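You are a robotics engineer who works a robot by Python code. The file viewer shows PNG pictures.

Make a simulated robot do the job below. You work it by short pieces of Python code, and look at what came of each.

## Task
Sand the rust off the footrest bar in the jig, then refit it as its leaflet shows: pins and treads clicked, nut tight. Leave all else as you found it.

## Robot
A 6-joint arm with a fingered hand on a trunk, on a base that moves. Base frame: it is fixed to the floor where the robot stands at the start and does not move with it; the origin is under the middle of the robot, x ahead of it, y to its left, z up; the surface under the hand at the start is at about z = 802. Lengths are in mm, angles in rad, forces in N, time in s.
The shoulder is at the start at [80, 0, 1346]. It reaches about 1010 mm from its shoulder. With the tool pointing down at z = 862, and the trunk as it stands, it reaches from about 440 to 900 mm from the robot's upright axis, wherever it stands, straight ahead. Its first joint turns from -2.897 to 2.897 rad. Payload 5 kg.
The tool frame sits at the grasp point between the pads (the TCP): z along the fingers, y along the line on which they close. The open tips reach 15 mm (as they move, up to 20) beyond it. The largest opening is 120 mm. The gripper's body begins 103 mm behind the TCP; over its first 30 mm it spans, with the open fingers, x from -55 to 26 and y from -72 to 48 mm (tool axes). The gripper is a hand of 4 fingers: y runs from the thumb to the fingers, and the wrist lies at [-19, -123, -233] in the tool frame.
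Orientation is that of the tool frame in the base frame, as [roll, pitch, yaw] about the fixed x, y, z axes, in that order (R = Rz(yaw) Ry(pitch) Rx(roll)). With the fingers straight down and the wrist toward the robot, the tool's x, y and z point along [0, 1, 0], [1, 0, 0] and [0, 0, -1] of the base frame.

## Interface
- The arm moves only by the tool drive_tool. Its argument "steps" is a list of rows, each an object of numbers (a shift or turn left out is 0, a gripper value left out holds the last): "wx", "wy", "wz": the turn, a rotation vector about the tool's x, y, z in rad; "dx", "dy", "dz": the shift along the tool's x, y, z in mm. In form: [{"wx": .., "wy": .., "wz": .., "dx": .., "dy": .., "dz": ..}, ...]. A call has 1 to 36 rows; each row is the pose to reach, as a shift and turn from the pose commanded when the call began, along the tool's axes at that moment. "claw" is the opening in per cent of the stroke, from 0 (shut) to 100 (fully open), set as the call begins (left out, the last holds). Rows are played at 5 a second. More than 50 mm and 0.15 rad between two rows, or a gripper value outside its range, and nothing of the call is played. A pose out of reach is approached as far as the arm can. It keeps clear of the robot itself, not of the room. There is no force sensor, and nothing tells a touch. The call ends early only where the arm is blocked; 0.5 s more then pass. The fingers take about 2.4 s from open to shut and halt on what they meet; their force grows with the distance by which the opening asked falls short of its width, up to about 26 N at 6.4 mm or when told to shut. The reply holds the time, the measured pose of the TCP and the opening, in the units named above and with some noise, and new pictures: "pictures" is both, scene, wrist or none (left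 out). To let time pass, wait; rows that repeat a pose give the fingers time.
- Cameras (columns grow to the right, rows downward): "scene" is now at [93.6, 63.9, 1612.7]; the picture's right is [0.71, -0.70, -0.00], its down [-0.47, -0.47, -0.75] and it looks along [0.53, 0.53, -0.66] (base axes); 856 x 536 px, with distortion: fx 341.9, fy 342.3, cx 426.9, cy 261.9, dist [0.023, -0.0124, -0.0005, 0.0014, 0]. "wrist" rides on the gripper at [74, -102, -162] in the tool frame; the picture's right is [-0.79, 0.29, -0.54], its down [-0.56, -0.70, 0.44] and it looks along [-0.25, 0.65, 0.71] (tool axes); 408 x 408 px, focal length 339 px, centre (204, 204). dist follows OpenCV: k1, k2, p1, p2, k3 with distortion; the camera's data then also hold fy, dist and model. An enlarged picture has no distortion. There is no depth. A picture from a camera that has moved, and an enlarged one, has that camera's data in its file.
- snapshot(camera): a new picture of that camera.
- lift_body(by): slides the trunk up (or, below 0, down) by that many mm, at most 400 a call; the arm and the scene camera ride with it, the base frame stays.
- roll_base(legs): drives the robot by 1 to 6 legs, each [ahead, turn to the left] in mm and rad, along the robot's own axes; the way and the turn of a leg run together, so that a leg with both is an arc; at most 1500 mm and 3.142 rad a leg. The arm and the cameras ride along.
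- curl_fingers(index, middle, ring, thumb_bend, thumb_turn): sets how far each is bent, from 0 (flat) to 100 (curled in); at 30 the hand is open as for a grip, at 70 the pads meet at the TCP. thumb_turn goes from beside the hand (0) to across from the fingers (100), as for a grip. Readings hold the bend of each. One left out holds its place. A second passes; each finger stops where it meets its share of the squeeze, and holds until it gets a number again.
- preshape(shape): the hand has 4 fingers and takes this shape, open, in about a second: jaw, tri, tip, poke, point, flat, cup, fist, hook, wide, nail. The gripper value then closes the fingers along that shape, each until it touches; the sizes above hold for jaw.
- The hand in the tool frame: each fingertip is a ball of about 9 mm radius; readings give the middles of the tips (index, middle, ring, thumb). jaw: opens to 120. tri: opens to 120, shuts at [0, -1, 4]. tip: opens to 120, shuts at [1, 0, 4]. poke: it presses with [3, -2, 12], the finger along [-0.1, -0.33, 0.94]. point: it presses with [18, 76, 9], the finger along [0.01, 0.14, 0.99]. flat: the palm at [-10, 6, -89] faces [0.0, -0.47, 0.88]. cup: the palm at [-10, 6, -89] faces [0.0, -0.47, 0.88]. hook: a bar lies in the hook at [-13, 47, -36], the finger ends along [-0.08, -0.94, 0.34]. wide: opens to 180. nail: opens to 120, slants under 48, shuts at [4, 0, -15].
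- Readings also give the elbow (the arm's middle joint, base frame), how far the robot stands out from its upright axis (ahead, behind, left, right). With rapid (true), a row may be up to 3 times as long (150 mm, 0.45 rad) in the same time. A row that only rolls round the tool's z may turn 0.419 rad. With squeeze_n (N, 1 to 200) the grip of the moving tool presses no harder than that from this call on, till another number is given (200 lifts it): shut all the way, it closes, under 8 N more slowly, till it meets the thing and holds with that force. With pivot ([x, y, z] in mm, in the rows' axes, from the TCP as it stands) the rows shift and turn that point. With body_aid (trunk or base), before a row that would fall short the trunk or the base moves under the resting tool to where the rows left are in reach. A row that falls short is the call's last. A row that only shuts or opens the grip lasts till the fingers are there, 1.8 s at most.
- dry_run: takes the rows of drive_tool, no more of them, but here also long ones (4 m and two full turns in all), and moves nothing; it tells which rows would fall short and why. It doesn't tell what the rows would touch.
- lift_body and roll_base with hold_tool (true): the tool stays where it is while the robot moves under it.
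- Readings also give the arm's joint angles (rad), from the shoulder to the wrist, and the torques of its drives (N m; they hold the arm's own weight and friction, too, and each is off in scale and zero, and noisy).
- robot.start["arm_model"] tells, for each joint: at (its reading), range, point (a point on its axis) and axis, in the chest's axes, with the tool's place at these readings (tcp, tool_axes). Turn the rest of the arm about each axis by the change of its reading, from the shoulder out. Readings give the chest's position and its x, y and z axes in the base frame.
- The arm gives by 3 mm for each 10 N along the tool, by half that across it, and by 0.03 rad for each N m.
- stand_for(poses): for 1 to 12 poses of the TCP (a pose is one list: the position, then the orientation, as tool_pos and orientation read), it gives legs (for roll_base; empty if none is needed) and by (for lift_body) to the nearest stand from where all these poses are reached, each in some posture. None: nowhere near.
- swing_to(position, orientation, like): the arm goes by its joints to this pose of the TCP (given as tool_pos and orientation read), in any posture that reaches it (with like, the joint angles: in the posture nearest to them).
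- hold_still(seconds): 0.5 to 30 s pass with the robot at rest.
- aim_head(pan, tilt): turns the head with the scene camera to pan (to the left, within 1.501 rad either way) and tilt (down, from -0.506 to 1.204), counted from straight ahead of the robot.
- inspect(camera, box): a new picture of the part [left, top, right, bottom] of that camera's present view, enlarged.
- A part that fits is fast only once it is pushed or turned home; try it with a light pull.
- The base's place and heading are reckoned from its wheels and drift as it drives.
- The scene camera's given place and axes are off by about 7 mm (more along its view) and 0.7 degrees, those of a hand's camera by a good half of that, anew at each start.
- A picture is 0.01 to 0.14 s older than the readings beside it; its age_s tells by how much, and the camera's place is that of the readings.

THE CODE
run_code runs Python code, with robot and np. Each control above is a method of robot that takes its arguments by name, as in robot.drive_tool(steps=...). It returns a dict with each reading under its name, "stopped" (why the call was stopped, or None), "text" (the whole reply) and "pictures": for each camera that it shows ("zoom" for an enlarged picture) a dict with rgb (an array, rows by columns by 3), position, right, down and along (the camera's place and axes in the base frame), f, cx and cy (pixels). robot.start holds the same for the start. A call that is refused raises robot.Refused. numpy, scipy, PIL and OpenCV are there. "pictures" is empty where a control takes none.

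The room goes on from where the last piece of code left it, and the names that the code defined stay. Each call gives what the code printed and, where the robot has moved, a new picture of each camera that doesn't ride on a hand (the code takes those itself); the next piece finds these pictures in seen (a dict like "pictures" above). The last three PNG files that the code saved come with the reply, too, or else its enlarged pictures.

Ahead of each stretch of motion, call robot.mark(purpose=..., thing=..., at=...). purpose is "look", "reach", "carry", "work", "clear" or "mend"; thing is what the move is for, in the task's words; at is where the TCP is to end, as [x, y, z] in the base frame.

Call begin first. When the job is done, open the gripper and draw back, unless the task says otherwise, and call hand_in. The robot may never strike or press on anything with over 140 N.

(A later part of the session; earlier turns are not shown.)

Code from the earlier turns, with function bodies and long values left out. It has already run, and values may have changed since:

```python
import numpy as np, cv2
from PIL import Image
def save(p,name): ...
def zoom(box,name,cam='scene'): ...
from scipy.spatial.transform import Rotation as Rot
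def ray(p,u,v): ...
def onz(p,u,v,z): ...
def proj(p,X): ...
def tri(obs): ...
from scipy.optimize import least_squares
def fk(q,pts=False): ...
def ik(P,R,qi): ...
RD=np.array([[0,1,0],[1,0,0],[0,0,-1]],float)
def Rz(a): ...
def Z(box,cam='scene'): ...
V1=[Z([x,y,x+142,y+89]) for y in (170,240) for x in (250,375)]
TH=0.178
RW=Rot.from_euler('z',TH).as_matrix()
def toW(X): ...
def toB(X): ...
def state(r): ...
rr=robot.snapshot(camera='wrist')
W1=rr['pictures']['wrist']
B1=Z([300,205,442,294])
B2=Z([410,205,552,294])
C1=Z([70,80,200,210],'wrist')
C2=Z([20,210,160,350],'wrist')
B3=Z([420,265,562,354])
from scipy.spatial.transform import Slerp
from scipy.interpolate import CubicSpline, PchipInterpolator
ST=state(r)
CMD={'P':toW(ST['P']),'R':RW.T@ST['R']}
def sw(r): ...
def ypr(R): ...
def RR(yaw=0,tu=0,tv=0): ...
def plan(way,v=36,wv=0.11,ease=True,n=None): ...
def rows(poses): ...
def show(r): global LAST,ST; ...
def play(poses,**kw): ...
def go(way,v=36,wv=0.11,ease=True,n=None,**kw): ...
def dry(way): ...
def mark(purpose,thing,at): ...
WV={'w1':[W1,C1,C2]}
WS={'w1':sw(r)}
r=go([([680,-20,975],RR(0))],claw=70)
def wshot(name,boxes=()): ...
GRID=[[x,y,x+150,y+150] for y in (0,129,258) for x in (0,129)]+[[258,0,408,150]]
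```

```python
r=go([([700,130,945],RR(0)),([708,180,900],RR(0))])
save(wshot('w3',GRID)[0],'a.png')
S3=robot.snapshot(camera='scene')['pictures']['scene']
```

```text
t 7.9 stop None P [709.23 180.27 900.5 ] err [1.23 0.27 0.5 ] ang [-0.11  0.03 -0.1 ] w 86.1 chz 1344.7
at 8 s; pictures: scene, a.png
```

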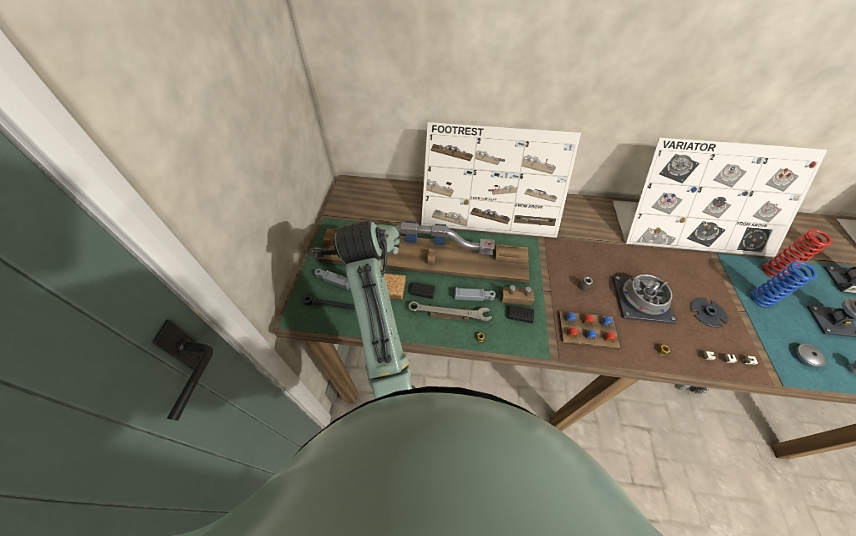

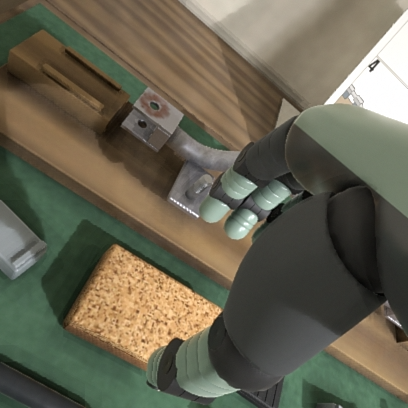

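```python
def mosaic(tiles,F=None):
    F=F or max(t['f'] for t in tiles)
    xs=[];ys=[]
    for t in tiles:
        h,w=t['rgb'].shape[:2]
        xs+=[(0-t['cx'])/t['f'],(w-t['cx'])/t['f']];ys+=[(0-t['cy'])/t['f'],(h-t['cy'])/t['f']]
    cx=-min(xs)*F;cy=-min(ys)*F;Wd=int((max(xs)-min(xs))*F);Ht=int((max(ys)-min(ys))*F)
    img=np.zeros((Ht,Wd,3),np.uint8);mask=np.zeros((Ht,Wd),np.uint8)
    for t in tiles:
        s=F/t['f']
        M=np.array([[s,0,(0.5-t['cx'])*s+cx-0.5],[0,s,(0.5-t['cy'])*s+cy-0.5]])
        a=cv2.warpAffine(t['rgb'],M,(Wd,Ht),flags=cv2.INTER_CUBIC,borderMode=cv2.BORDER_REPLICATE)
        m=cv2.warpAffine(np.ones(t['rgb'].shape[:2],np.uint8),M,(Wd,Ht),flags=cv2.INTER_NEAREST)
        img[m>0]=a[m>0];mask|=m
    t=tiles[-1]
    return dict(rgb=img,mask=mask,f=F,cx=cx-0.5,cy=cy-0.5,position=np.mean([t['position'] for t in tiles],0),right=t['right'],down=t['down'],along=t['along'])
# camera in work frame, with mount correction
CAL={'scene':np.zeros(6),'wrist':np.zeros(6)}
def cam(p,c=None):
    c=CAL[p['kind']] if c is None else c
    R=np.array([p['right'],p['down'],p['along']],float).T
    U,_,Vt=np.linalg.svd(R);R=RW.T@(U@Vt);o=RW.T@np.array(p['position'],float)
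    return o+R@c[:3],R@Rot.from_rotvec(c[3:]/1000).as_matrix()
def pj(p,X,c=None):
    o,R=cam(p,c);Y=(np.atleast_2d(np.array(X,float))-o)@R
    out=np.c_[p['cx']+p['f']*Y[:,0]/Y[:,2],p['cy']+p['f']*Y[:,1]/Y[:,2]]
    return out[0] if np.ndim(X)==1 else out
def ry(p,u,v):
    o,R=cam(p);d=R@np.array([(u-p['cx'])/p['f'],(v-p['cy'])/p['f'],1]);return o,d/np.linalg.norm(d)
def oz(p,u,v,z):
    o,d=ry(p,u,v);return o+d*(z-o[2])/d[2]
def tr(*obs):
    A=np.zeros((3,3));b=np.zeros(3);rs=[ry(*o) for o in obs]
    for o,d in rs:
        M=np.eye(3)-np.outer(d,d);A+=M;b+=M@o
    X=np.linalg.solve(A,b)
    return X,[round(float(np.linalg.norm(np.cross(X-o,d))),2) for o,d in rs]
def MOS(tiles,kind,F=None):
    m=mosaic(tiles,F);m['kind']=kind;return m
def rect(p,O,e1,e2,n1,n2,res,gray=False):
    # picture of the plane O+e1*col*res+e2*row*res
    o,R=cam(p);K=np.array([[p['f'],0,p['cx']],[0,p['f'],p['cy']],[0,0,1]])
    H=K@R.T@np.c_[np.array(e1)*res,np.array(e2)*res,np.array(O,float)-o]
    im=cv2.warpPerspective(p['rgb'],H,(n1,n2),flags=cv2.INTER_CUBIC|cv2.WARP_INVERSE_MAP)
    m=cv2.warpPerspective(p['mask'],H,(n1,n2),flags=cv2.INTER_NEAREST|cv2.WARP_INVERSE_MAP)
    return im,m,H
M={}
M['s1']=MOS(V1,'scene');M['s2']=MOS([B1,B2,B3],'scene')
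M['s3']=MOS([Z([x,y,x+142,y+89]) for y in (115,190,265) for x in (395,480)],'scene')
M['w1']=MOS([W1,C1,C2],'wrist');M['w2']=MOS(WV['w2'],'wrist');M['w3']=MOS(WV['w3'],'wrist')
for k in M: print(k,M[k]['rgb'].shape,M[k]['f'],cam(M[k])[0])
save(M['w2'],'a.png');save(M['w3'],'b.png');save(M['s3'],'c.png')
```

```text
s1 (959, 1609, 3) 2065.7 [ 108.84  -10.03 1596.  ]
s2 (898, 1579, 3) 2065.7 [ 212.13   -0.67 1596.1 ]
s3 (1440, 1366, 3) 2068.3 [ 213.32   -0.28 1596.  ]
w1 (1280, 1280, 3) 1063.7 [ 562.37 -141.31 1143.3 ]
w2 (1109, 1109, 3) 921.8 [ 580.38   55.41 1136.6 ]
w3 (1109, 1109, 3) 921.8 [ 608.24  255.44 1062.4 ]
at 8 s; pictures: a.png, b.png, c.png
```

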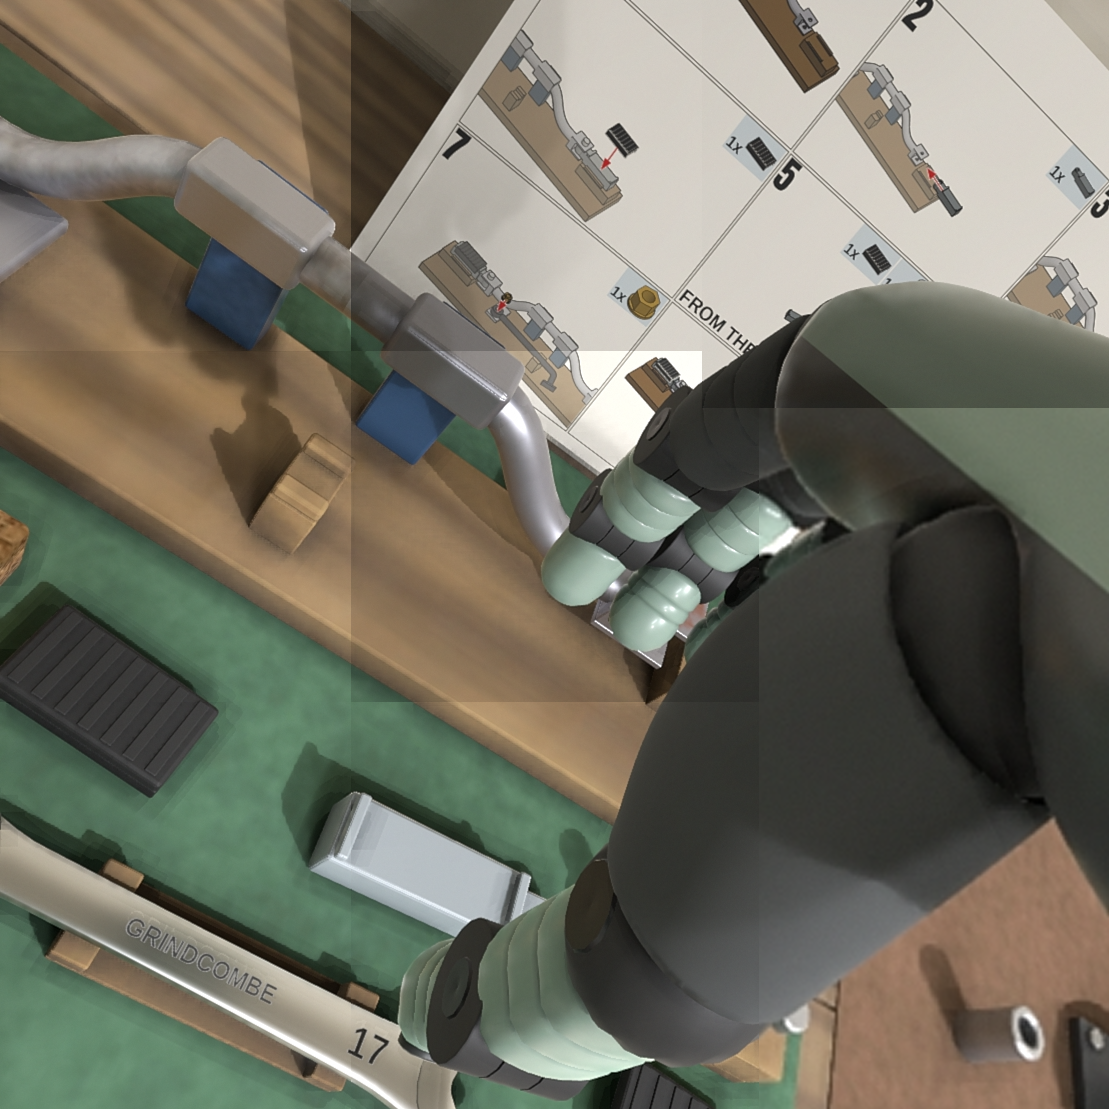

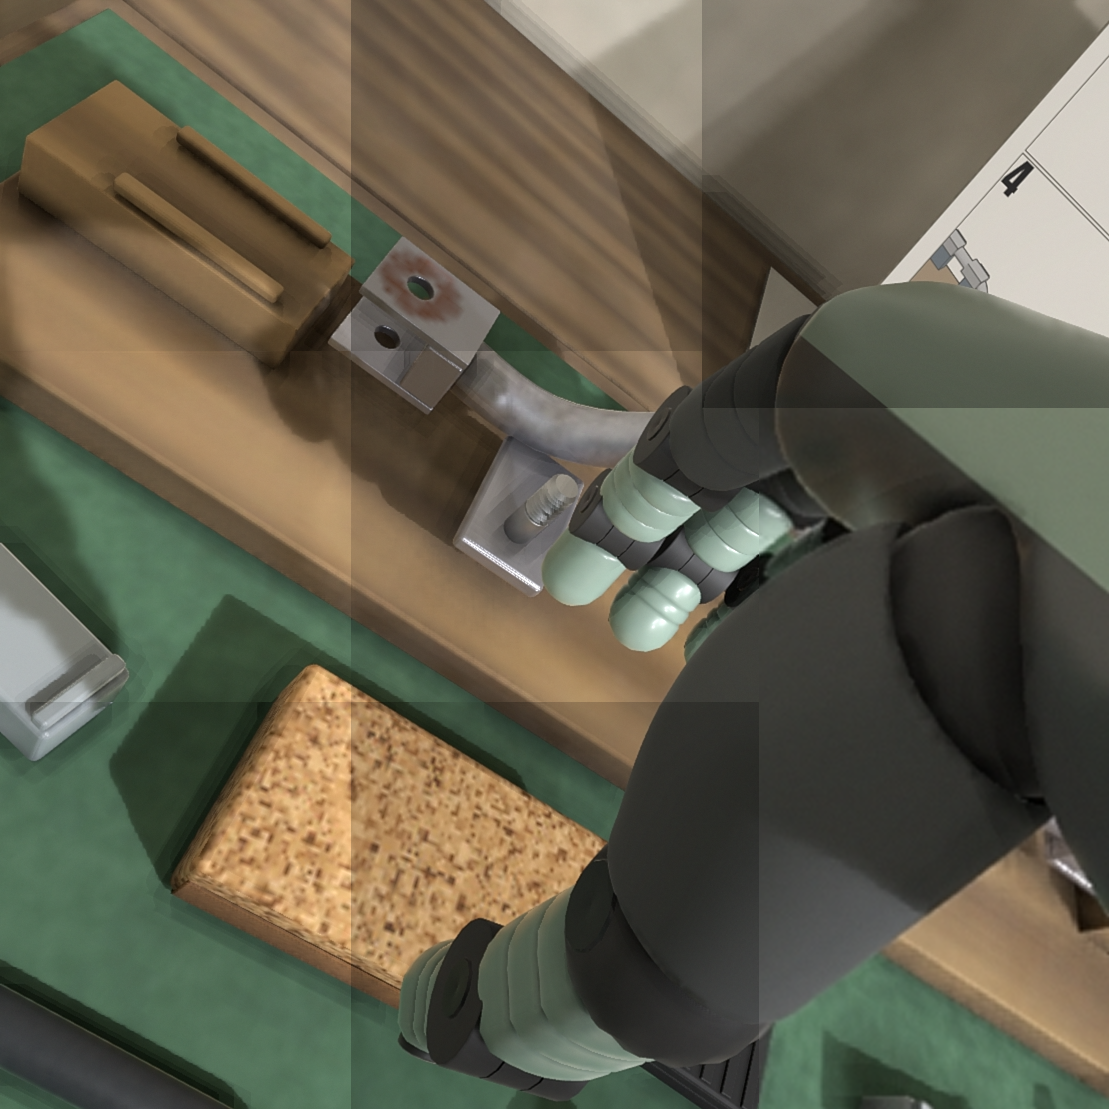

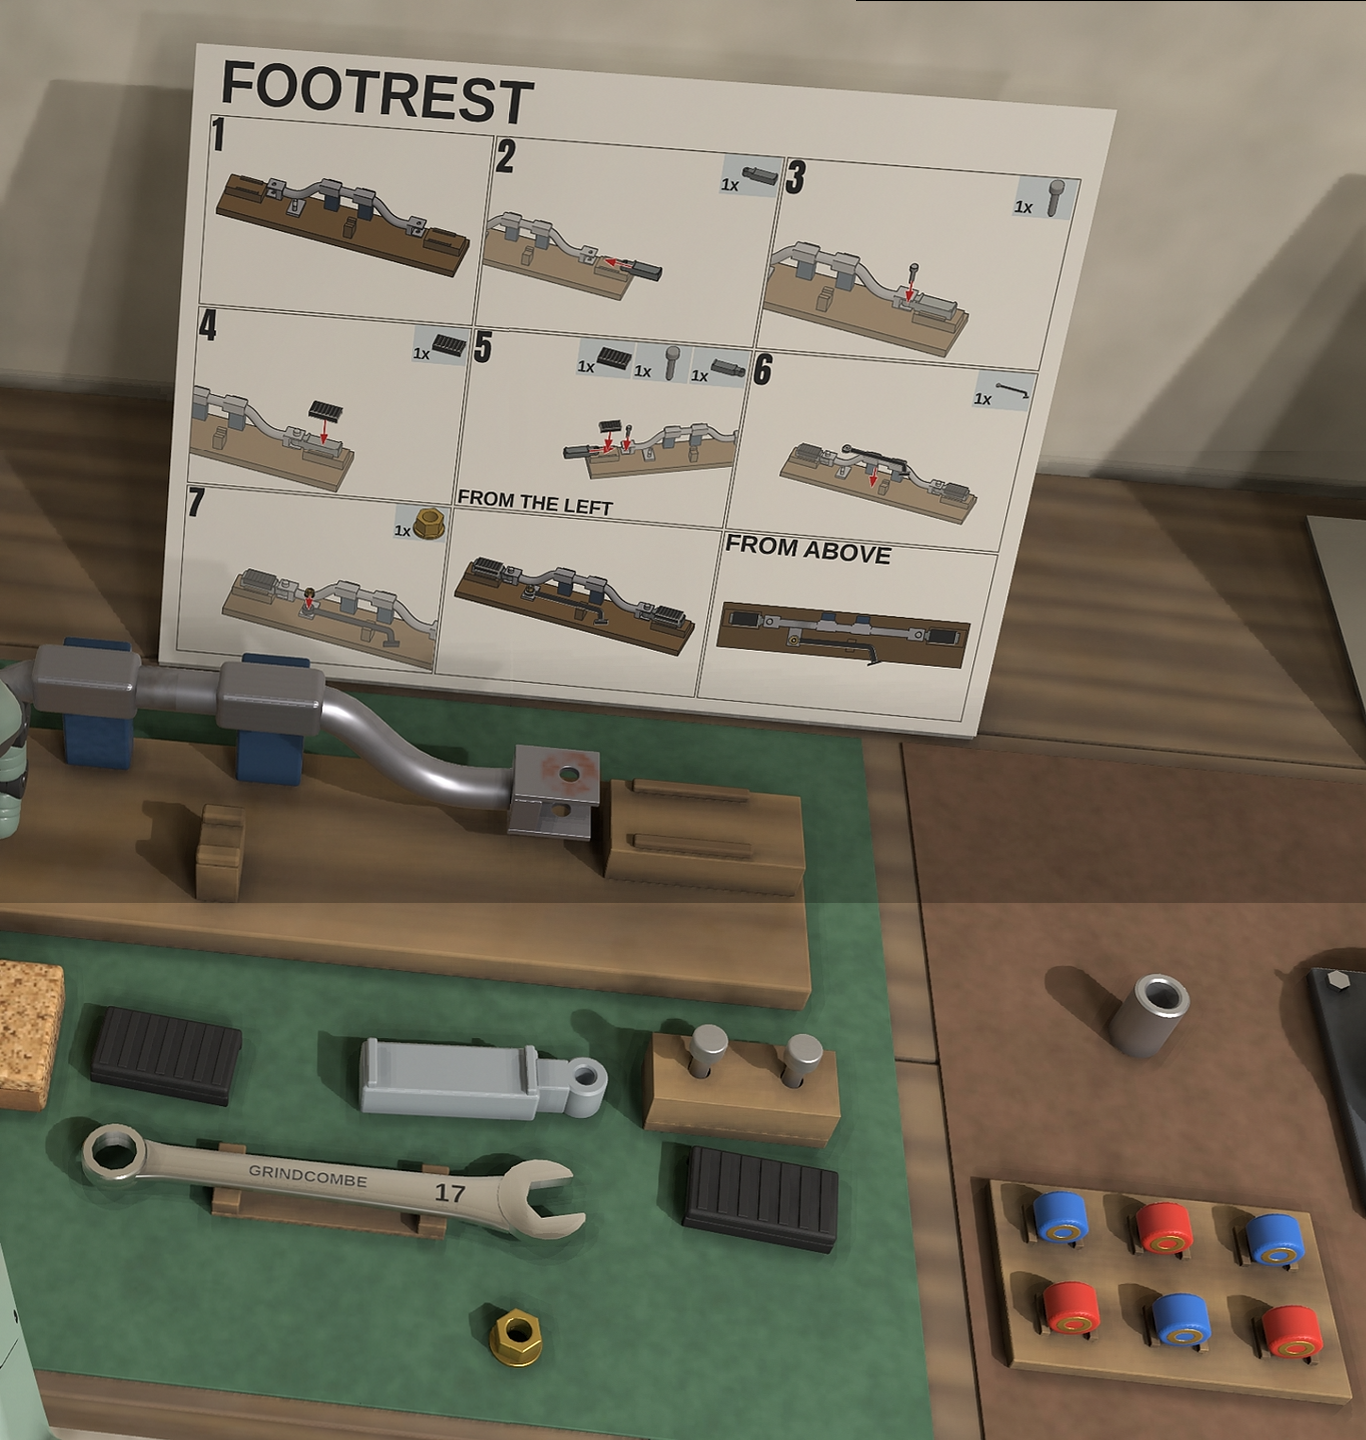

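```python
L=[tr((M['s3'],*a),(M['w2'],*b)) for a,b in [((474,328),(790,148)),((455,507),(672,293)),((188,484),(460,121)),((506,157),(918,14)),((760,177),(1082,182))]]
for x in L: print(x)
LP=np.array([x[0] for x in L]);c=LP.mean(0);nrm=np.linalg.svd(LP-c)[2][2];nrm*=np.sign(nrm[2]);print(c,nrm)
def hp(im,s=6):
    g=cv2.cvtColor(im,cv2.COLOR_RGB2GRAY).astype(np.float32);g=np.log(g+10)
    return cv2.GaussianBlur(g,(0,0),0.8)-cv2.GaussianBlur(g,(0,0),s)
def match(ka,kbs,O,e1,e2,n1,n2,res=0.5,h=22,S=40,thr=0.7,maxn=80,q=0.05):
    ia,ma,Ha=rect(M[ka],O,e1,e2,n1,n2,res);ga=hp(ia)
    ma=cv2.erode(ma,np.ones((2*h+3,2*h+3),np.uint8),borderValue=0)
    cs=cv2.goodFeaturesToTrack(ga,maxn,q,h,mask=ma,blockSize=15)
    Bs={k:rect(M[k],O,e1,e2,n1,n2,res) for k in kbs};Gs={k:hp(Bs[k][0]) for k in kbs}
    out=[]
    for x,y in cs[:,0].astype(int):
        t=ga[y-h:y+h+1,x-h:x+h+1];a=Ha@[x,y,1];ob={ka:a[:2]/a[2]};sh={}
        for k in kbs:
            x0,y0=max(x-h-S,0),max(y-h-S,0)
            sub=Gs[k][y0:y+h+S+1,x0:x+h+S+1]
            R_=cv2.matchTemplate(sub,t,cv2.TM_CCOEFF_NORMED);j,i=np.unravel_index(R_.argmax(),R_.shape)
            if R_[j,i]<thr or min(i,j)==0 or j==R_.shape[0]-1 or i==R_.shape[1]-1: continue
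            dx=0.5*(R_[j,i-1]-R_[j,i+1])/(R_[j,i-1]-2*R_[j,i]+R_[j,i+1]);dy=0.5*(R_[j-1,i]-R_[j+1,i])/(R_[j-1,i]-2*R_[j,i]+R_[j+1,i])
            X,Y=x0+i+h+dx,y0+j+h+dy
            if Bs[k][1][int(Y)-h:int(Y)+h,int(X)-h:int(X)+h].min()==0: continue
            b=Bs[k][2]@[X,Y,1];ob[k]=b[:2]/b[2];sh[k]=(round((X-x)*res,1),round((Y-y)*res,1))
        if len(ob)>1: out.append((ob,sh))
    return out
e1=np.cross([0,0,1.],nrm);e1/=np.linalg.norm(e1);e1*=-np.sign(e1[1]);e2=np.cross(e1,nrm);e2*=-np.sign(e2[2])
OL=c-e1*190-e2*170
mL=match('s3',['w1','w2','w3'],OL,e1,e2,940,660,maxn=150)
for k in ('w1','w2','w3'):
    a=np.array([s[k] for o,s in mL if k in s]);print(k,len(a),np.median(a,0) if len(a) else '',a.std(0) if len(a) else '')
mC=match('s2',['w3'],[750,240,828],[0,-1,0],[-1,0,0],260,160,h=12,S=30,thr=0.55)
print([s for o,s in mC])
```

```text
(array([1037.91,  -37.07,  968.72]), [0.09, 0.09])
(array([994.86, -36.86, 893.95]), [0.77, 0.77])
(array([1000.23,   95.77,  889.24]), [0.91, 0.91])
(array([1077.7 ,  -44.01, 1035.47]), [0.8, 0.8])
(array([1075.16, -159.99, 1036.12]), [0.19, 0.19])
[1037.17  -36.43  964.7 ] [-0.86  0.04  0.51]
w1 42 [4.15 2.5 ] [0.62 0.25]
w2 25 [1.9 1.5] [0.54 0.44]
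w3 2 [ 3.   -0.05] [0.   0.05]
[{'w3': (np.float64(5.4), np.float64(5.5))}, {'w3': (np.float64(7.0), np.float64(6.0))}, {'w3': (np.float64(7.0), np.float64(6.1))}, {'w3': (np.float64(2.9), np.float64(3.6))}, {'w3': (np.float64(6.4), np.float64(6.7))}, {'w3': (np.float64(6.9), np.float64(6.4))}, {'w3': (np.float64(6.8), np.float64(5.8))}, {'w3': (np.float64(6.5), np.float64(5.9))}, {'w3': (np.float64(7.2), np.float64(5.6))}, {'w3': (np.float64(7.0), np.float64(5.9))}, {'w3': (np.float64(7.2), np.float64(5.4))}, {'w3': (np.float64(6.7), np.float64(5.5))}, {'w3': (np.float64(6.7), np.float64(6.3))}, {'w3': (np.float64(6.4), np.float64(6.6))}, {'w3': (np.float64(6.5), np.float64(6.5))}, {'w3': (np.float64(7.1), np.float64(5.8))}, {'w3': (np.float64(6.8), np.float64(5.4))}, {'w3': (np.float64(6.9), np.float64(6.1))}, {'w3': (np.float64(6.7), np.float64(6.2))}, {'w3': (np.float64(7.1), np.float64(5.4))}, {'w3': (np.float64(7.0), np.float64(5.6))}, {'w3': (np.float64(6.9), np.float64(6.4))}, {'w3': (np.float64(6.2), np.float64(6.0))}, {'w3': (np.float64(6.6), np.float64(6.0))}, {'w3': (np.float64(-5.2), np.float64(-12.0))}, {'w3': (np.float64(6.6), np.float64(6.0))}, {'w3': (np.float64(6.6), np.float64(6.5))}, {'w3': (np.float64(6.9), np.float64(6.0))}, {'w3': (np.float64(7.4), np.float64(5.2))}, {'w3': (np.float64(6.8), np.float64(5.8))}, {'w3': (np.float64(6.5), np.float64(6.5))}, {'w3': (np.float64(7.1), np.float64(5.5))}, {'w3': (np.float64(6.3), np.float64(6.4))}, {'w3': (np.float64(7.1), np.float64(5.6))}, {'w3': (np.float64(7.0), np.float64(5.7))}, {'w3': (np.float64(6.4), np.float64(6.6))}, {'w3': (np.float64(7.3), np.float64(5.4))}, {'w3': (np.float64(2.2), np.float64(-11.6))}, {'w3': (np.float64(6.9), np.float64(5.7))}, {'w3': (np.float64(-5.5), np.float64(-12.2))}, {'w3':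 (np.float64(6.7), np.float64(6.1))}, {'w3': (np.float64(0.6), np.float64(-1.1))}, {'w3': (np.float64(6.8), np.float64(6.1))}, {'w3': (np.float64(6.8), np.float64(6.4))}, {'w3': (np.float64(6.5), np.float64(5.6))}, {'w3': (np.float64(6.1), np.float64(6.1))}, {'w3': (np.float64(6.7), np.float64(6.0))}, {'w3': (np.float64(7.3), np.float64(5.4))}, {'w3': (np.float64(7.2), np.float64(5.7))}, {'w3': (np.float64(6.8), np.float64(6.0))}, {'w3': (np.float64(6.6), np.float64(6.1))}, {'w3': (np.float64(7.0), np.float64(6.1))}, {'w3': (np.float64(6.6), np.float64(5.9))}, {'w3': (np.float64(-7.1), np.float64(-13.5))}, {'w3': (np.float64(6.5), np.float64(6.6))}, {'w3': (np.float64(6.4), np.float64(6.2))}, {'w3': (np.float64(-6.8), np.float64(9.9))}, {'w3': (np.float64(6.6), np.float64(5.5))}, {'w3': (np.float64(6.6), np.float64(6.0))}, {'w3': (np.float64(7.3), np.float64(5.4))}, {'w3': (np.float64(6.9), np.float64(6.3))}, {'w3': (np.float64(6.9), np.float64(5.8))}, {'w3': (np.float64(7.0), np.float64(5.8))}]
at 8 s; pictures: none, as the robot has not moved
```

```python
def t2m(t,u,v,k):
    m=M[k];return np.array([(u+0.5-t['cx'])/t['f']*m['f']+m['cx'],(v+0.5-t['cy'])/t['f']*m['f']+m['cy']])
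TR={}  # name -> (obs dict, sigma px)
for i,(o,s) in enumerate(mL): TR['L%d'%i]=(o,0.7)
for i,(o,s) in enumerate(mC):
    if abs(s['w3'][0]-6.7)<1 and abs(s['w3'][1]-6)<1: TR['C%d'%i]=(o,1.2)
def man(n,**k): TR[n]=({a:np.array(b,float) for a,b in k.items()},1.2)
man('holeL',w3=(420.5,287),s2=t2m(B1,369,160,'s2'))
man('clL_fl',w3=(401,236),s2=t2m(B1,348,135,'s2'));man('clL_fr',w3=(499,311),s2=t2m(B1,428,141,'s2'))
man('clL_nl',w3=(359,290),s2=t2m(B1,334,182,'s2'));man('clL_nr',w3=(461,367),s2=t2m(B1,417,189,'s2'))
man('stud',w3=(566,487),s2=t2m(B1,489,231,'s2'))
man('crL_fl',w3=(116,80),s2=t2m(B1,163,143,'s2'));man('crL_nl',w3=(27,134),s2=t2m(B1,138,207,'s2'))
man('mat_fl',w3=(108,9),s2=t2m(B1,140,79,'s2'))
man('holeR',w1=t2m(C1,138,104,'w1'),s2=t2m(B2,477,233,'s2'),s3=(569,773))
man('crR_fr',w1=t2m(C1,380,289,'w1'),s2=t2m(B2,709,256,'s2'),s3=(801,796))
man('pin1',w1=t2m(C2,240,91,'w1'),s2=t2m(B3,557,135,'s2'),s3=(709,1039))
man('pin2',w1=t2m(C2,349,156,'w1'),s2=t2m(B3,652,144,'s2'),s3=(804,1049))
man('eyeB',w1=t2m(C2,75,57,'w1'),s2=t2m(B3,434,173,'s2'),s3=(588,1075))
man('t17',w2=(368,1046),s3=(450,1192))
man('blue1',w2=(250,349),s3=(128,768));man('blue2',w2=(413,464),s3=(300,785))
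man('treadA_nr',w2=(156,787),s3=(231,1091));man('treadA_fr',w2=(217,711),s3=(242,1028))
man('bush',w2=(1027,1033),s3=(1162,996))
s=WS['w2']
for i in range(4): print(pj(M['w2'],s['P']+s['R']@s['tips'][i]))
TIP=[('w2',0,(578,569)),('w2',1,(643,617))]
from scipy.sparse import lil_matrix
def BA(usetips=True,vs=(0.3,0.5),skip=('s1',)):
    names=[n for n in TR if len([k for k in TR[n][0] if k not in skip])>1]
    views=sorted({k for n in names for k in TR[n][0] if k not in skip})
    X0=np.array([tr(*[(M[k],*uv) for k,uv in TR[n][0].items() if k in views])[0] for n in names])
    byv={k:[(i,TR[n][0][k],TR[n][1]) for i,n in enumerate(names) if k in TR[n][0]] for k in views}
    byv={k:(np.array([a[0] for a in b]),np.array([a[1] for a in b]),np.array([a[2] for a in b])) for k,b in byv.items()}
    nv=len(views)
    def f(x):
        c={'scene':x[:6],'wrist':x[6:12]};X=x[12+6*nv:].reshape(-1,3)
        out=[x[:6]/[4,4,7,8,8,8],x[6:12]/[2.5,2.5,4,5,5,5],(x[12:12+6*nv].reshape(-1,6)/np.repeat(vs,3)).ravel()]
        for j,k in enumerate(views):
            i,uv,sg=byv[k];e=(pj(M[k],X[i],c[M[k]['kind']]+x[12+6*j:18+6*j])-uv)/sg[:,None]
            out.append((e/(1+e**2/4)**.25).ravel())
        if usetips:
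            for k,i,uv in TIP:
                s=WS[k];out.append((pj(M[k],s['P']+s['R']@s['tips'][i],c['wrist'])-uv)/3)
        return np.concatenate(out)
    sol=least_squares(f,np.r_[CAL['scene'],CAL['wrist'],np.zeros(6*nv),X0.ravel()],method='lm')
    sd=np.sqrt(np.diag(np.linalg.inv(sol.jac.T@sol.jac)))
    print('rms',np.sqrt(np.mean(sol.fun**2)),'\nscene',sol.x[:6],sd[:6],'\nwrist',sol.x[6:12],sd[6:12])
    X=sol.x[12+6*nv:].reshape(-1,3);SD=sd[12+6*nv:].reshape(-1,3)
    return sol.x,dict(zip(names,X)),dict(zip(names,SD)),dict(zip(views,sol.x[12:12+6*nv].reshape(-1,6)))
x,PTS,SD,VD=BA(False)
x,PTS,SD,VD=BA(True)
CAL['scene']=x[:6].copy();CAL['wrist']=x[6:12].copy()
for n in PTS:
    if n[0] not in 'LC': print(n,PTS[n],SD[n],tr(*[(M[k],*uv) for k,uv in TR[n][0].items()])[1])
print(np.mean([PTS[n] for n in PTS if n[0]=='C'],0));print(VD)
```

```text
[574.96 572.94]
[640.54 618.  ]
[716.18 659.33]
[455.85 998.59]
rms 0.24546287923717114 
scene [-0.24  1.58 -4.2  -1.58  3.32 -5.23] [2.67 2.97 3.48 3.8  2.8  1.82] 
wrist [ 0.19 -0.55  1.49 -0.3  -1.58  2.32] [2.24 2.26 3.43 3.67 3.03 1.47]
rms 0.2469941176099354 
scene [-0.11  1.92 -4.16 -2.5   3.41 -4.99] [2.44 2.88 3.16 3.2  2.56 1.72] 
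wrist [-0.12  0.37  1.58 -1.07 -1.93  2.25] [0.79 0.89 3.29 3.23 2.72 1.46]
holeL [844.22 261.82 868.28] [2.85 1.32 2.92] [0.06, 0.06]
clL_fl [859.67 276.06 867.39] [2.97 1.36 2.98] [0.01, 0.01]
clL_fr [860.98 237.1  866.79] [2.73 1.32 2.8 ] [0.13, 0.13]
clL_nl [831.46 276.07 863.56] [3.11 1.35 3.17] [0.62, 0.62]
clL_nr [835.46 237.48 859.74] [2.75 1.3  2.87] [0.53, 0.53]
stud [801.68 194.28 876.21] [2.44 1.27 2.63] [0.14, 0.14]
crL_fl [862.78 373.78 844.94] [4.34 2.27 4.24] [0.07, 0.07]
crL_nl [820.41 373.73 845.19] [5.81 3.35 6.24] [0.23, 0.23]
mat_fl [941.82 419.99 803.95] [4.71 2.59 4.42] [0.1, 0.1]
holeR [ 844.49 -102.34  868.77] [3.01 1.37 3.2 ] [0.12, 0.31, 0.43]
crR_fr [ 861.85 -213.92  848.29] [5.71 2.1  6.08] [0.27, 0.36, 0.44]
pin1 [ 713.17 -165.28  857.18] [2.99 1.41 4.25] [0.44, 0.25, 0.19]
pin2 [ 713.87 -205.56  856.63] [3.55 1.78 5.4 ] [0.46, 0.35, 0.29]
eyeB [ 710.01 -118.38  824.05] [2.6  1.34 3.41] [0.31, 0.71, 0.66]
t17 [646.11 -61.51 820.83] [2.3  1.35 2.92] [0.3, 0.3]
blue1 [860.36 106.33 823.6 ] [15.21  2.96 17.4 ] [0.0, 0.0]
blue2 [865.06  21.97 818.  ] [5.72 1.4  6.53] [0.27, 0.27]
treadA_nr [686.43  38.41 816.66] [2.55 1.29 3.76] [1.45, 1.45]
treadA_fr [716.84  35.53 821.57] [2.89 1.29 4.36] [0.78, 0.78]
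bush [ 775.97 -371.02  835.99] [2.5  1.83 2.65] [0.1, 0.1]
[709.26 181.77 831.67]
{'s2': array([ 0.07, -0.02,  0.04,  0.04,  0.12, -0.09]), 's3': array([-0.07,  0.03, -0.05, -0.05, -0.1 ,  0.07]), 'w1': array([-0.05, -0.07, -0.08,  0.08, -0.06,  0.23]), 'w2': array([ 0.12,  0.11,  0.15, -0.09,  0.05, -0.29]), 'w3': array([-0.06, -0.04, -0.06,  0.01, -0.  ,  0.08])}
at 8 s; pictures: none, as the robot has not moved
```

```python
def top(p,uc,vc,z,hu,hv,res=0.2,grid=10,lab=True):
    n1,n2=int(2*hv/res),int(2*hu/res)
    im,m,H=rect(p,[uc+hu,vc+hv,z],[0,-1,0],[-1,0,0],n1,n2,res);im=im.copy()
    if grid:
        for v in np.arange(np.ceil((vc-hv)/grid)*grid,vc+hv,grid):
            x=int(round((vc+hv-v)/res))
            for u in np.arange(np.ceil((uc-hu)/grid)*grid,uc+hu,grid):
                y=int(round((uc+hu-u)/res));cv2.drawMarker(im,(x,y),(0,255,255),cv2.MARKER_CROSS,5,1)
            if lab: cv2.putText(im,'%d'%v,(x-12,10),0,0.35,(255,255,0),1)
        for u in np.arange(np.ceil((uc-hu)/grid)*grid,uc+hu,grid):
            if lab: cv2.putText(im,'%d'%u,(0,int(round((uc+hu-u)/res))+4),0,0.35,(255,255,0),1)
    return im
def sv(ims,name='a.png',ax=1):
    if isinstance(ims,list):
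        if ax==1:
            h=max(i.shape[0] for i in ims);ims=np.hstack([np.pad(i,((0,h-i.shape[0]),(0,0),(0,0))) for i in ims])
        else:
            h=max(i.shape[1] for i in ims);ims=np.vstack([np.pad(i,((0,0),(0,h-i.shape[1]),(0,0))) for i in ims])
    Image.fromarray(ims).save(name)
sv([top(M[k],710,170,831.7,40,60,0.2) for k in ('s1','w3')])
sv([top(M[k],844,250,868.3,30,45,0.15) for k in ('s2','w3')],'b.png')
sv([top(M[k],844,-95,868.3,30,45,0.15) for k in ('s2','w1')],'c.png')
```

```text
at 8 s; pictures: a.png, b.png, c.png
```

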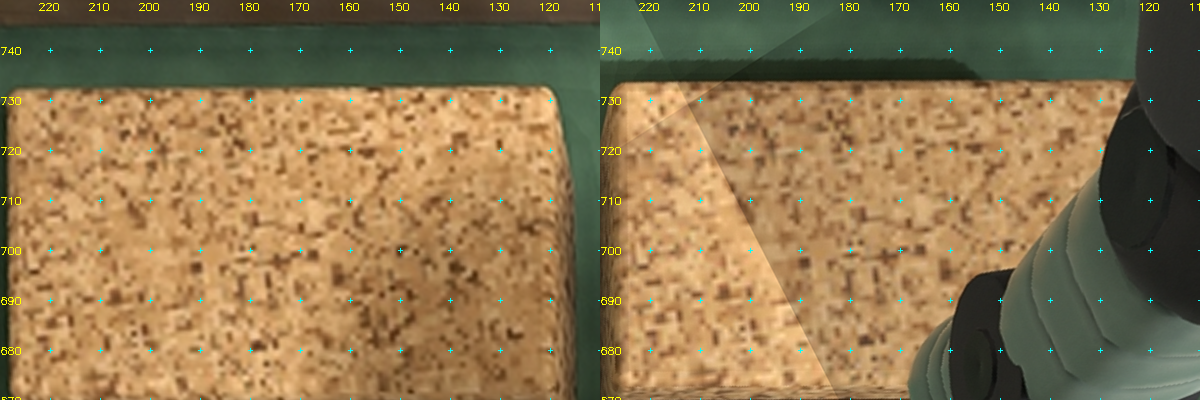

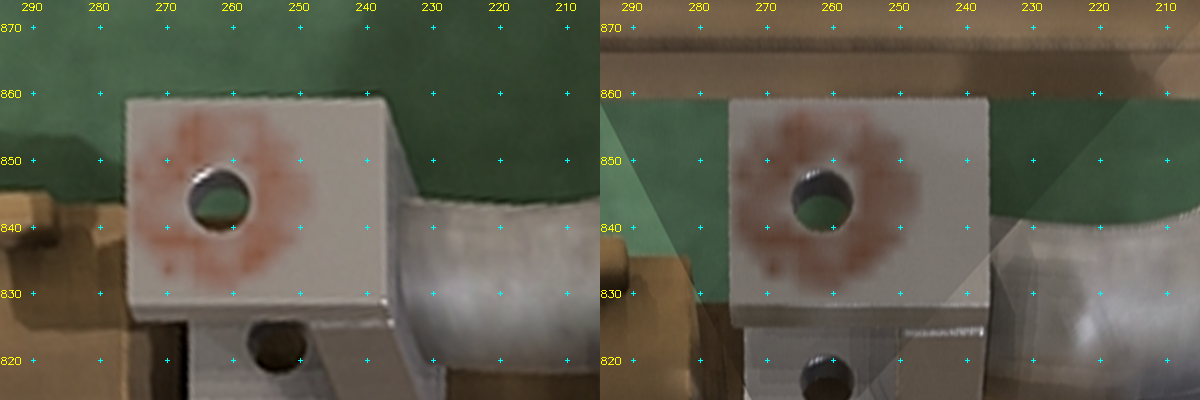

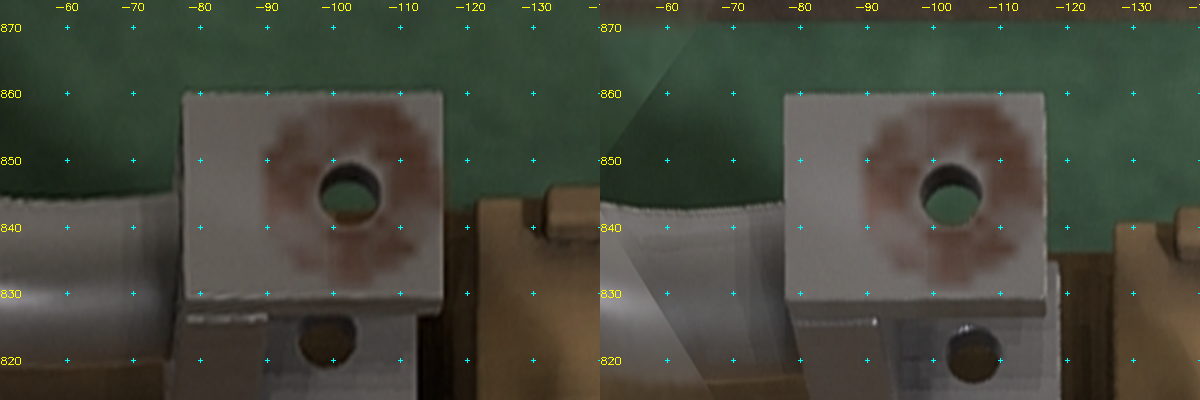

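```python
def side(p,u,vc,zc,hv,hz,res=0.2,grid=10):
    n1,n2=int(2*hv/res),int(2*hz/res)
    im,m,H=rect(p,[u,vc+hv,zc+hz],[0,-1,0],[0,0,-1],n1,n2,res);im=im.copy()
    for v in np.arange(np.ceil((vc-hv)/grid)*grid,vc+hv,grid):
        x=int(round((vc+hv-v)/res))
        for z in np.arange(np.ceil((zc-hz)/grid)*grid,zc+hz,grid):
            cv2.drawMarker(im,(x,int(round((zc+hz-z)/res))),(0,255,255),cv2.MARKER_CROSS,5,1)
        cv2.putText(im,'%d'%v,(x-12,10),0,0.35,(255,255,0),1)
    for z in np.arange(np.ceil((zc-hz)/grid)*grid,zc+hz,grid):
        cv2.putText(im,'%d'%z,(0,int(round((zc+hz-z)/res))+4),0,0.35,(255,255,0),1)
    return im
sv([side(M['s2'],844.4,250,865,140,65,0.25),side(M['s2'],844.4,-90,865,140,65,0.25)],'a.png',0)
sv([side(M['w3'],829,260,850,40,30,0.15),side(M['w1'],829.8,-100,850,40,30,0.15)],'b.png')
```

```text
at 8 s; pictures: a.png, b.png
```

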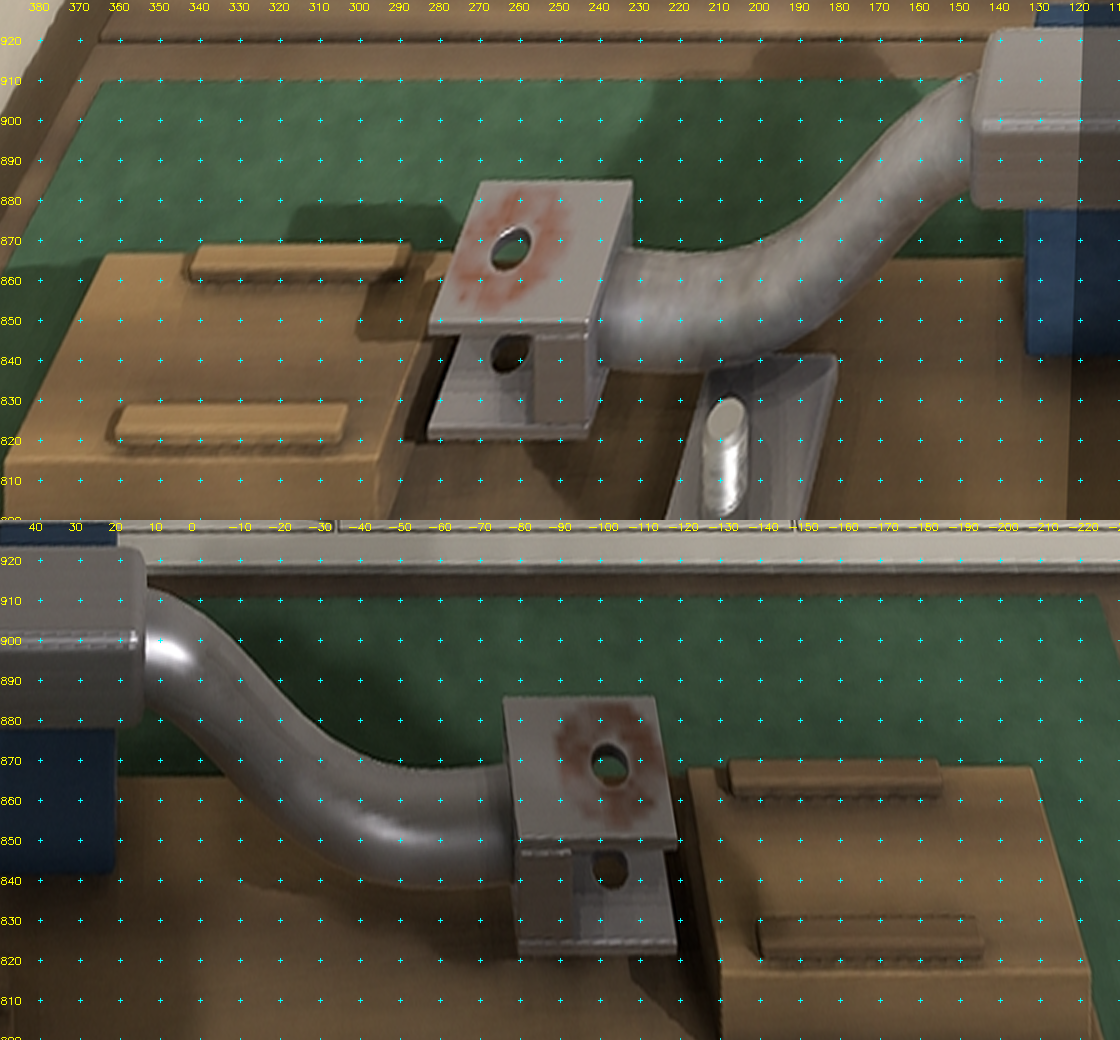

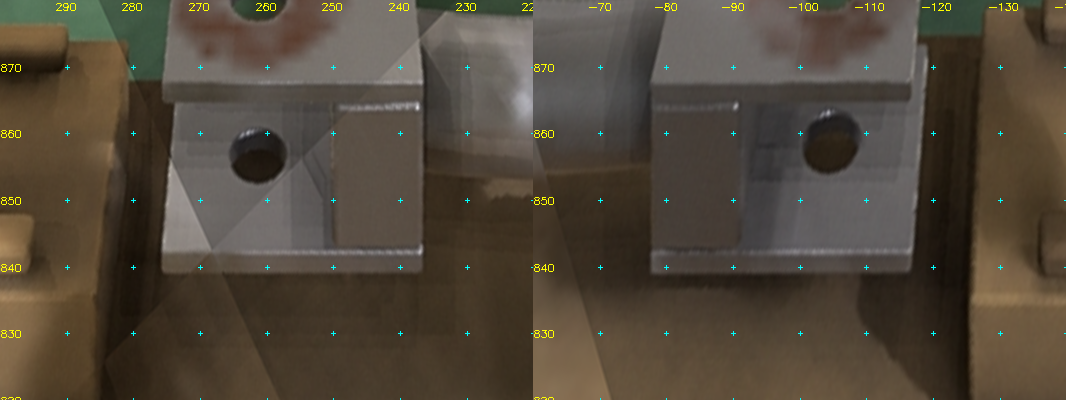

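```python
sv([top(M['s1'],735,270,812,160,170,0.33,grid=20),],'a.png')
sv([top(M['s3'],735,-70,812,160,170,0.33,grid=20),],'b.png')
```

```text
at 8 s; pictures: a.png, b.png
```

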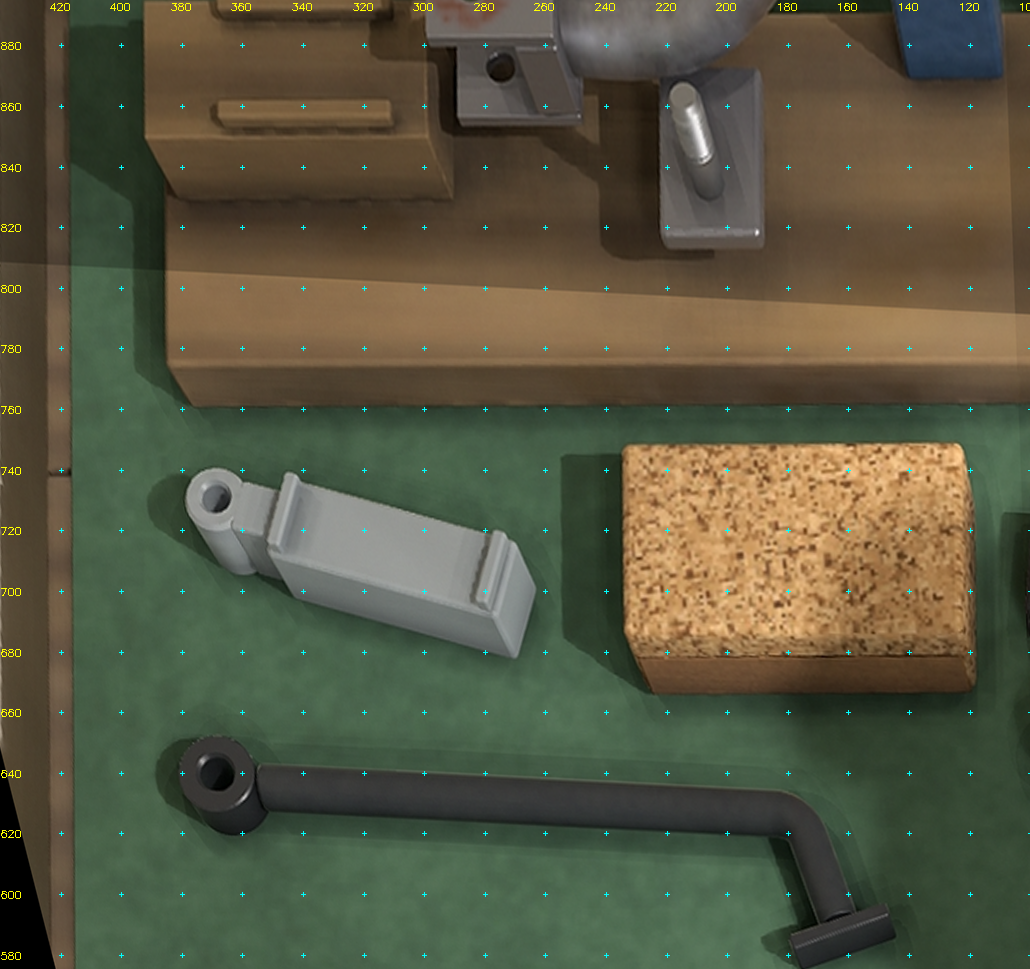

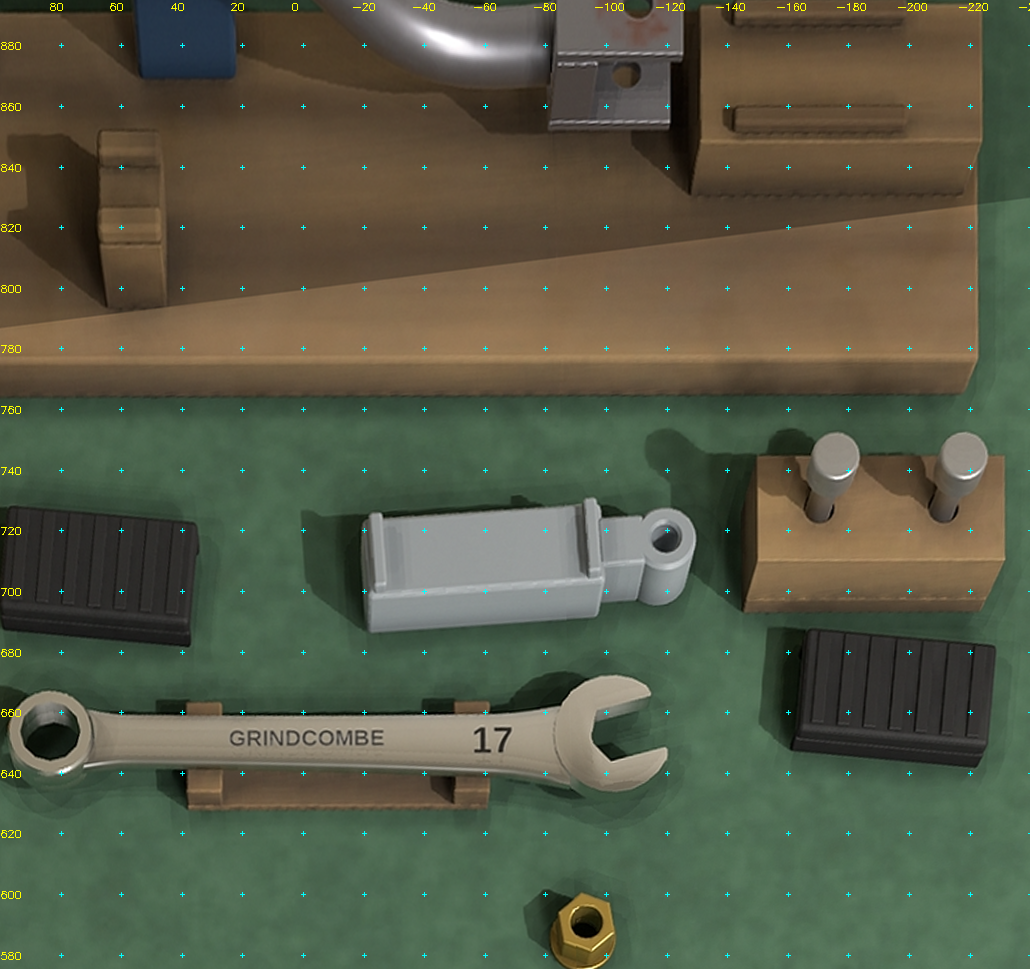

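```python
mark('reach','sanding block',[702,178,824])
r=go([([702.5,178,860],RR(0.3)),([702,178,824],RR(0.3))],v=22,claw=66)
def wm(name,boxes=GRID,F=None):
    M[name]=MOS(wshot(name,boxes),'wrist',F);return M[name]
def small(m,s=0.6): return cv2.resize(m['rgb'],None,fx=s,fy=s,interpolation=cv2.INTER_AREA)
sv(small(wm('w4'),0.75));print(ST['tips'],ST['tq'])
```

```text
t 9.5 stop None P [702.59 177.3  822.9 ] err [ 0.59 -0.7  -1.1 ] ang [-0.    0.15  0.47] w 80.6 chz 1344.7
[[  8.5  48.9   5.3]
 [-13.9  49.    5.1]
 [-34.9  48.8   0.4]
 [  0.4 -51.2   3.7]] [ 0.58 16.24  0.61 10.39 -0.25  1.5  -0.04]
at 9 s; pictures: scene, a.png
```

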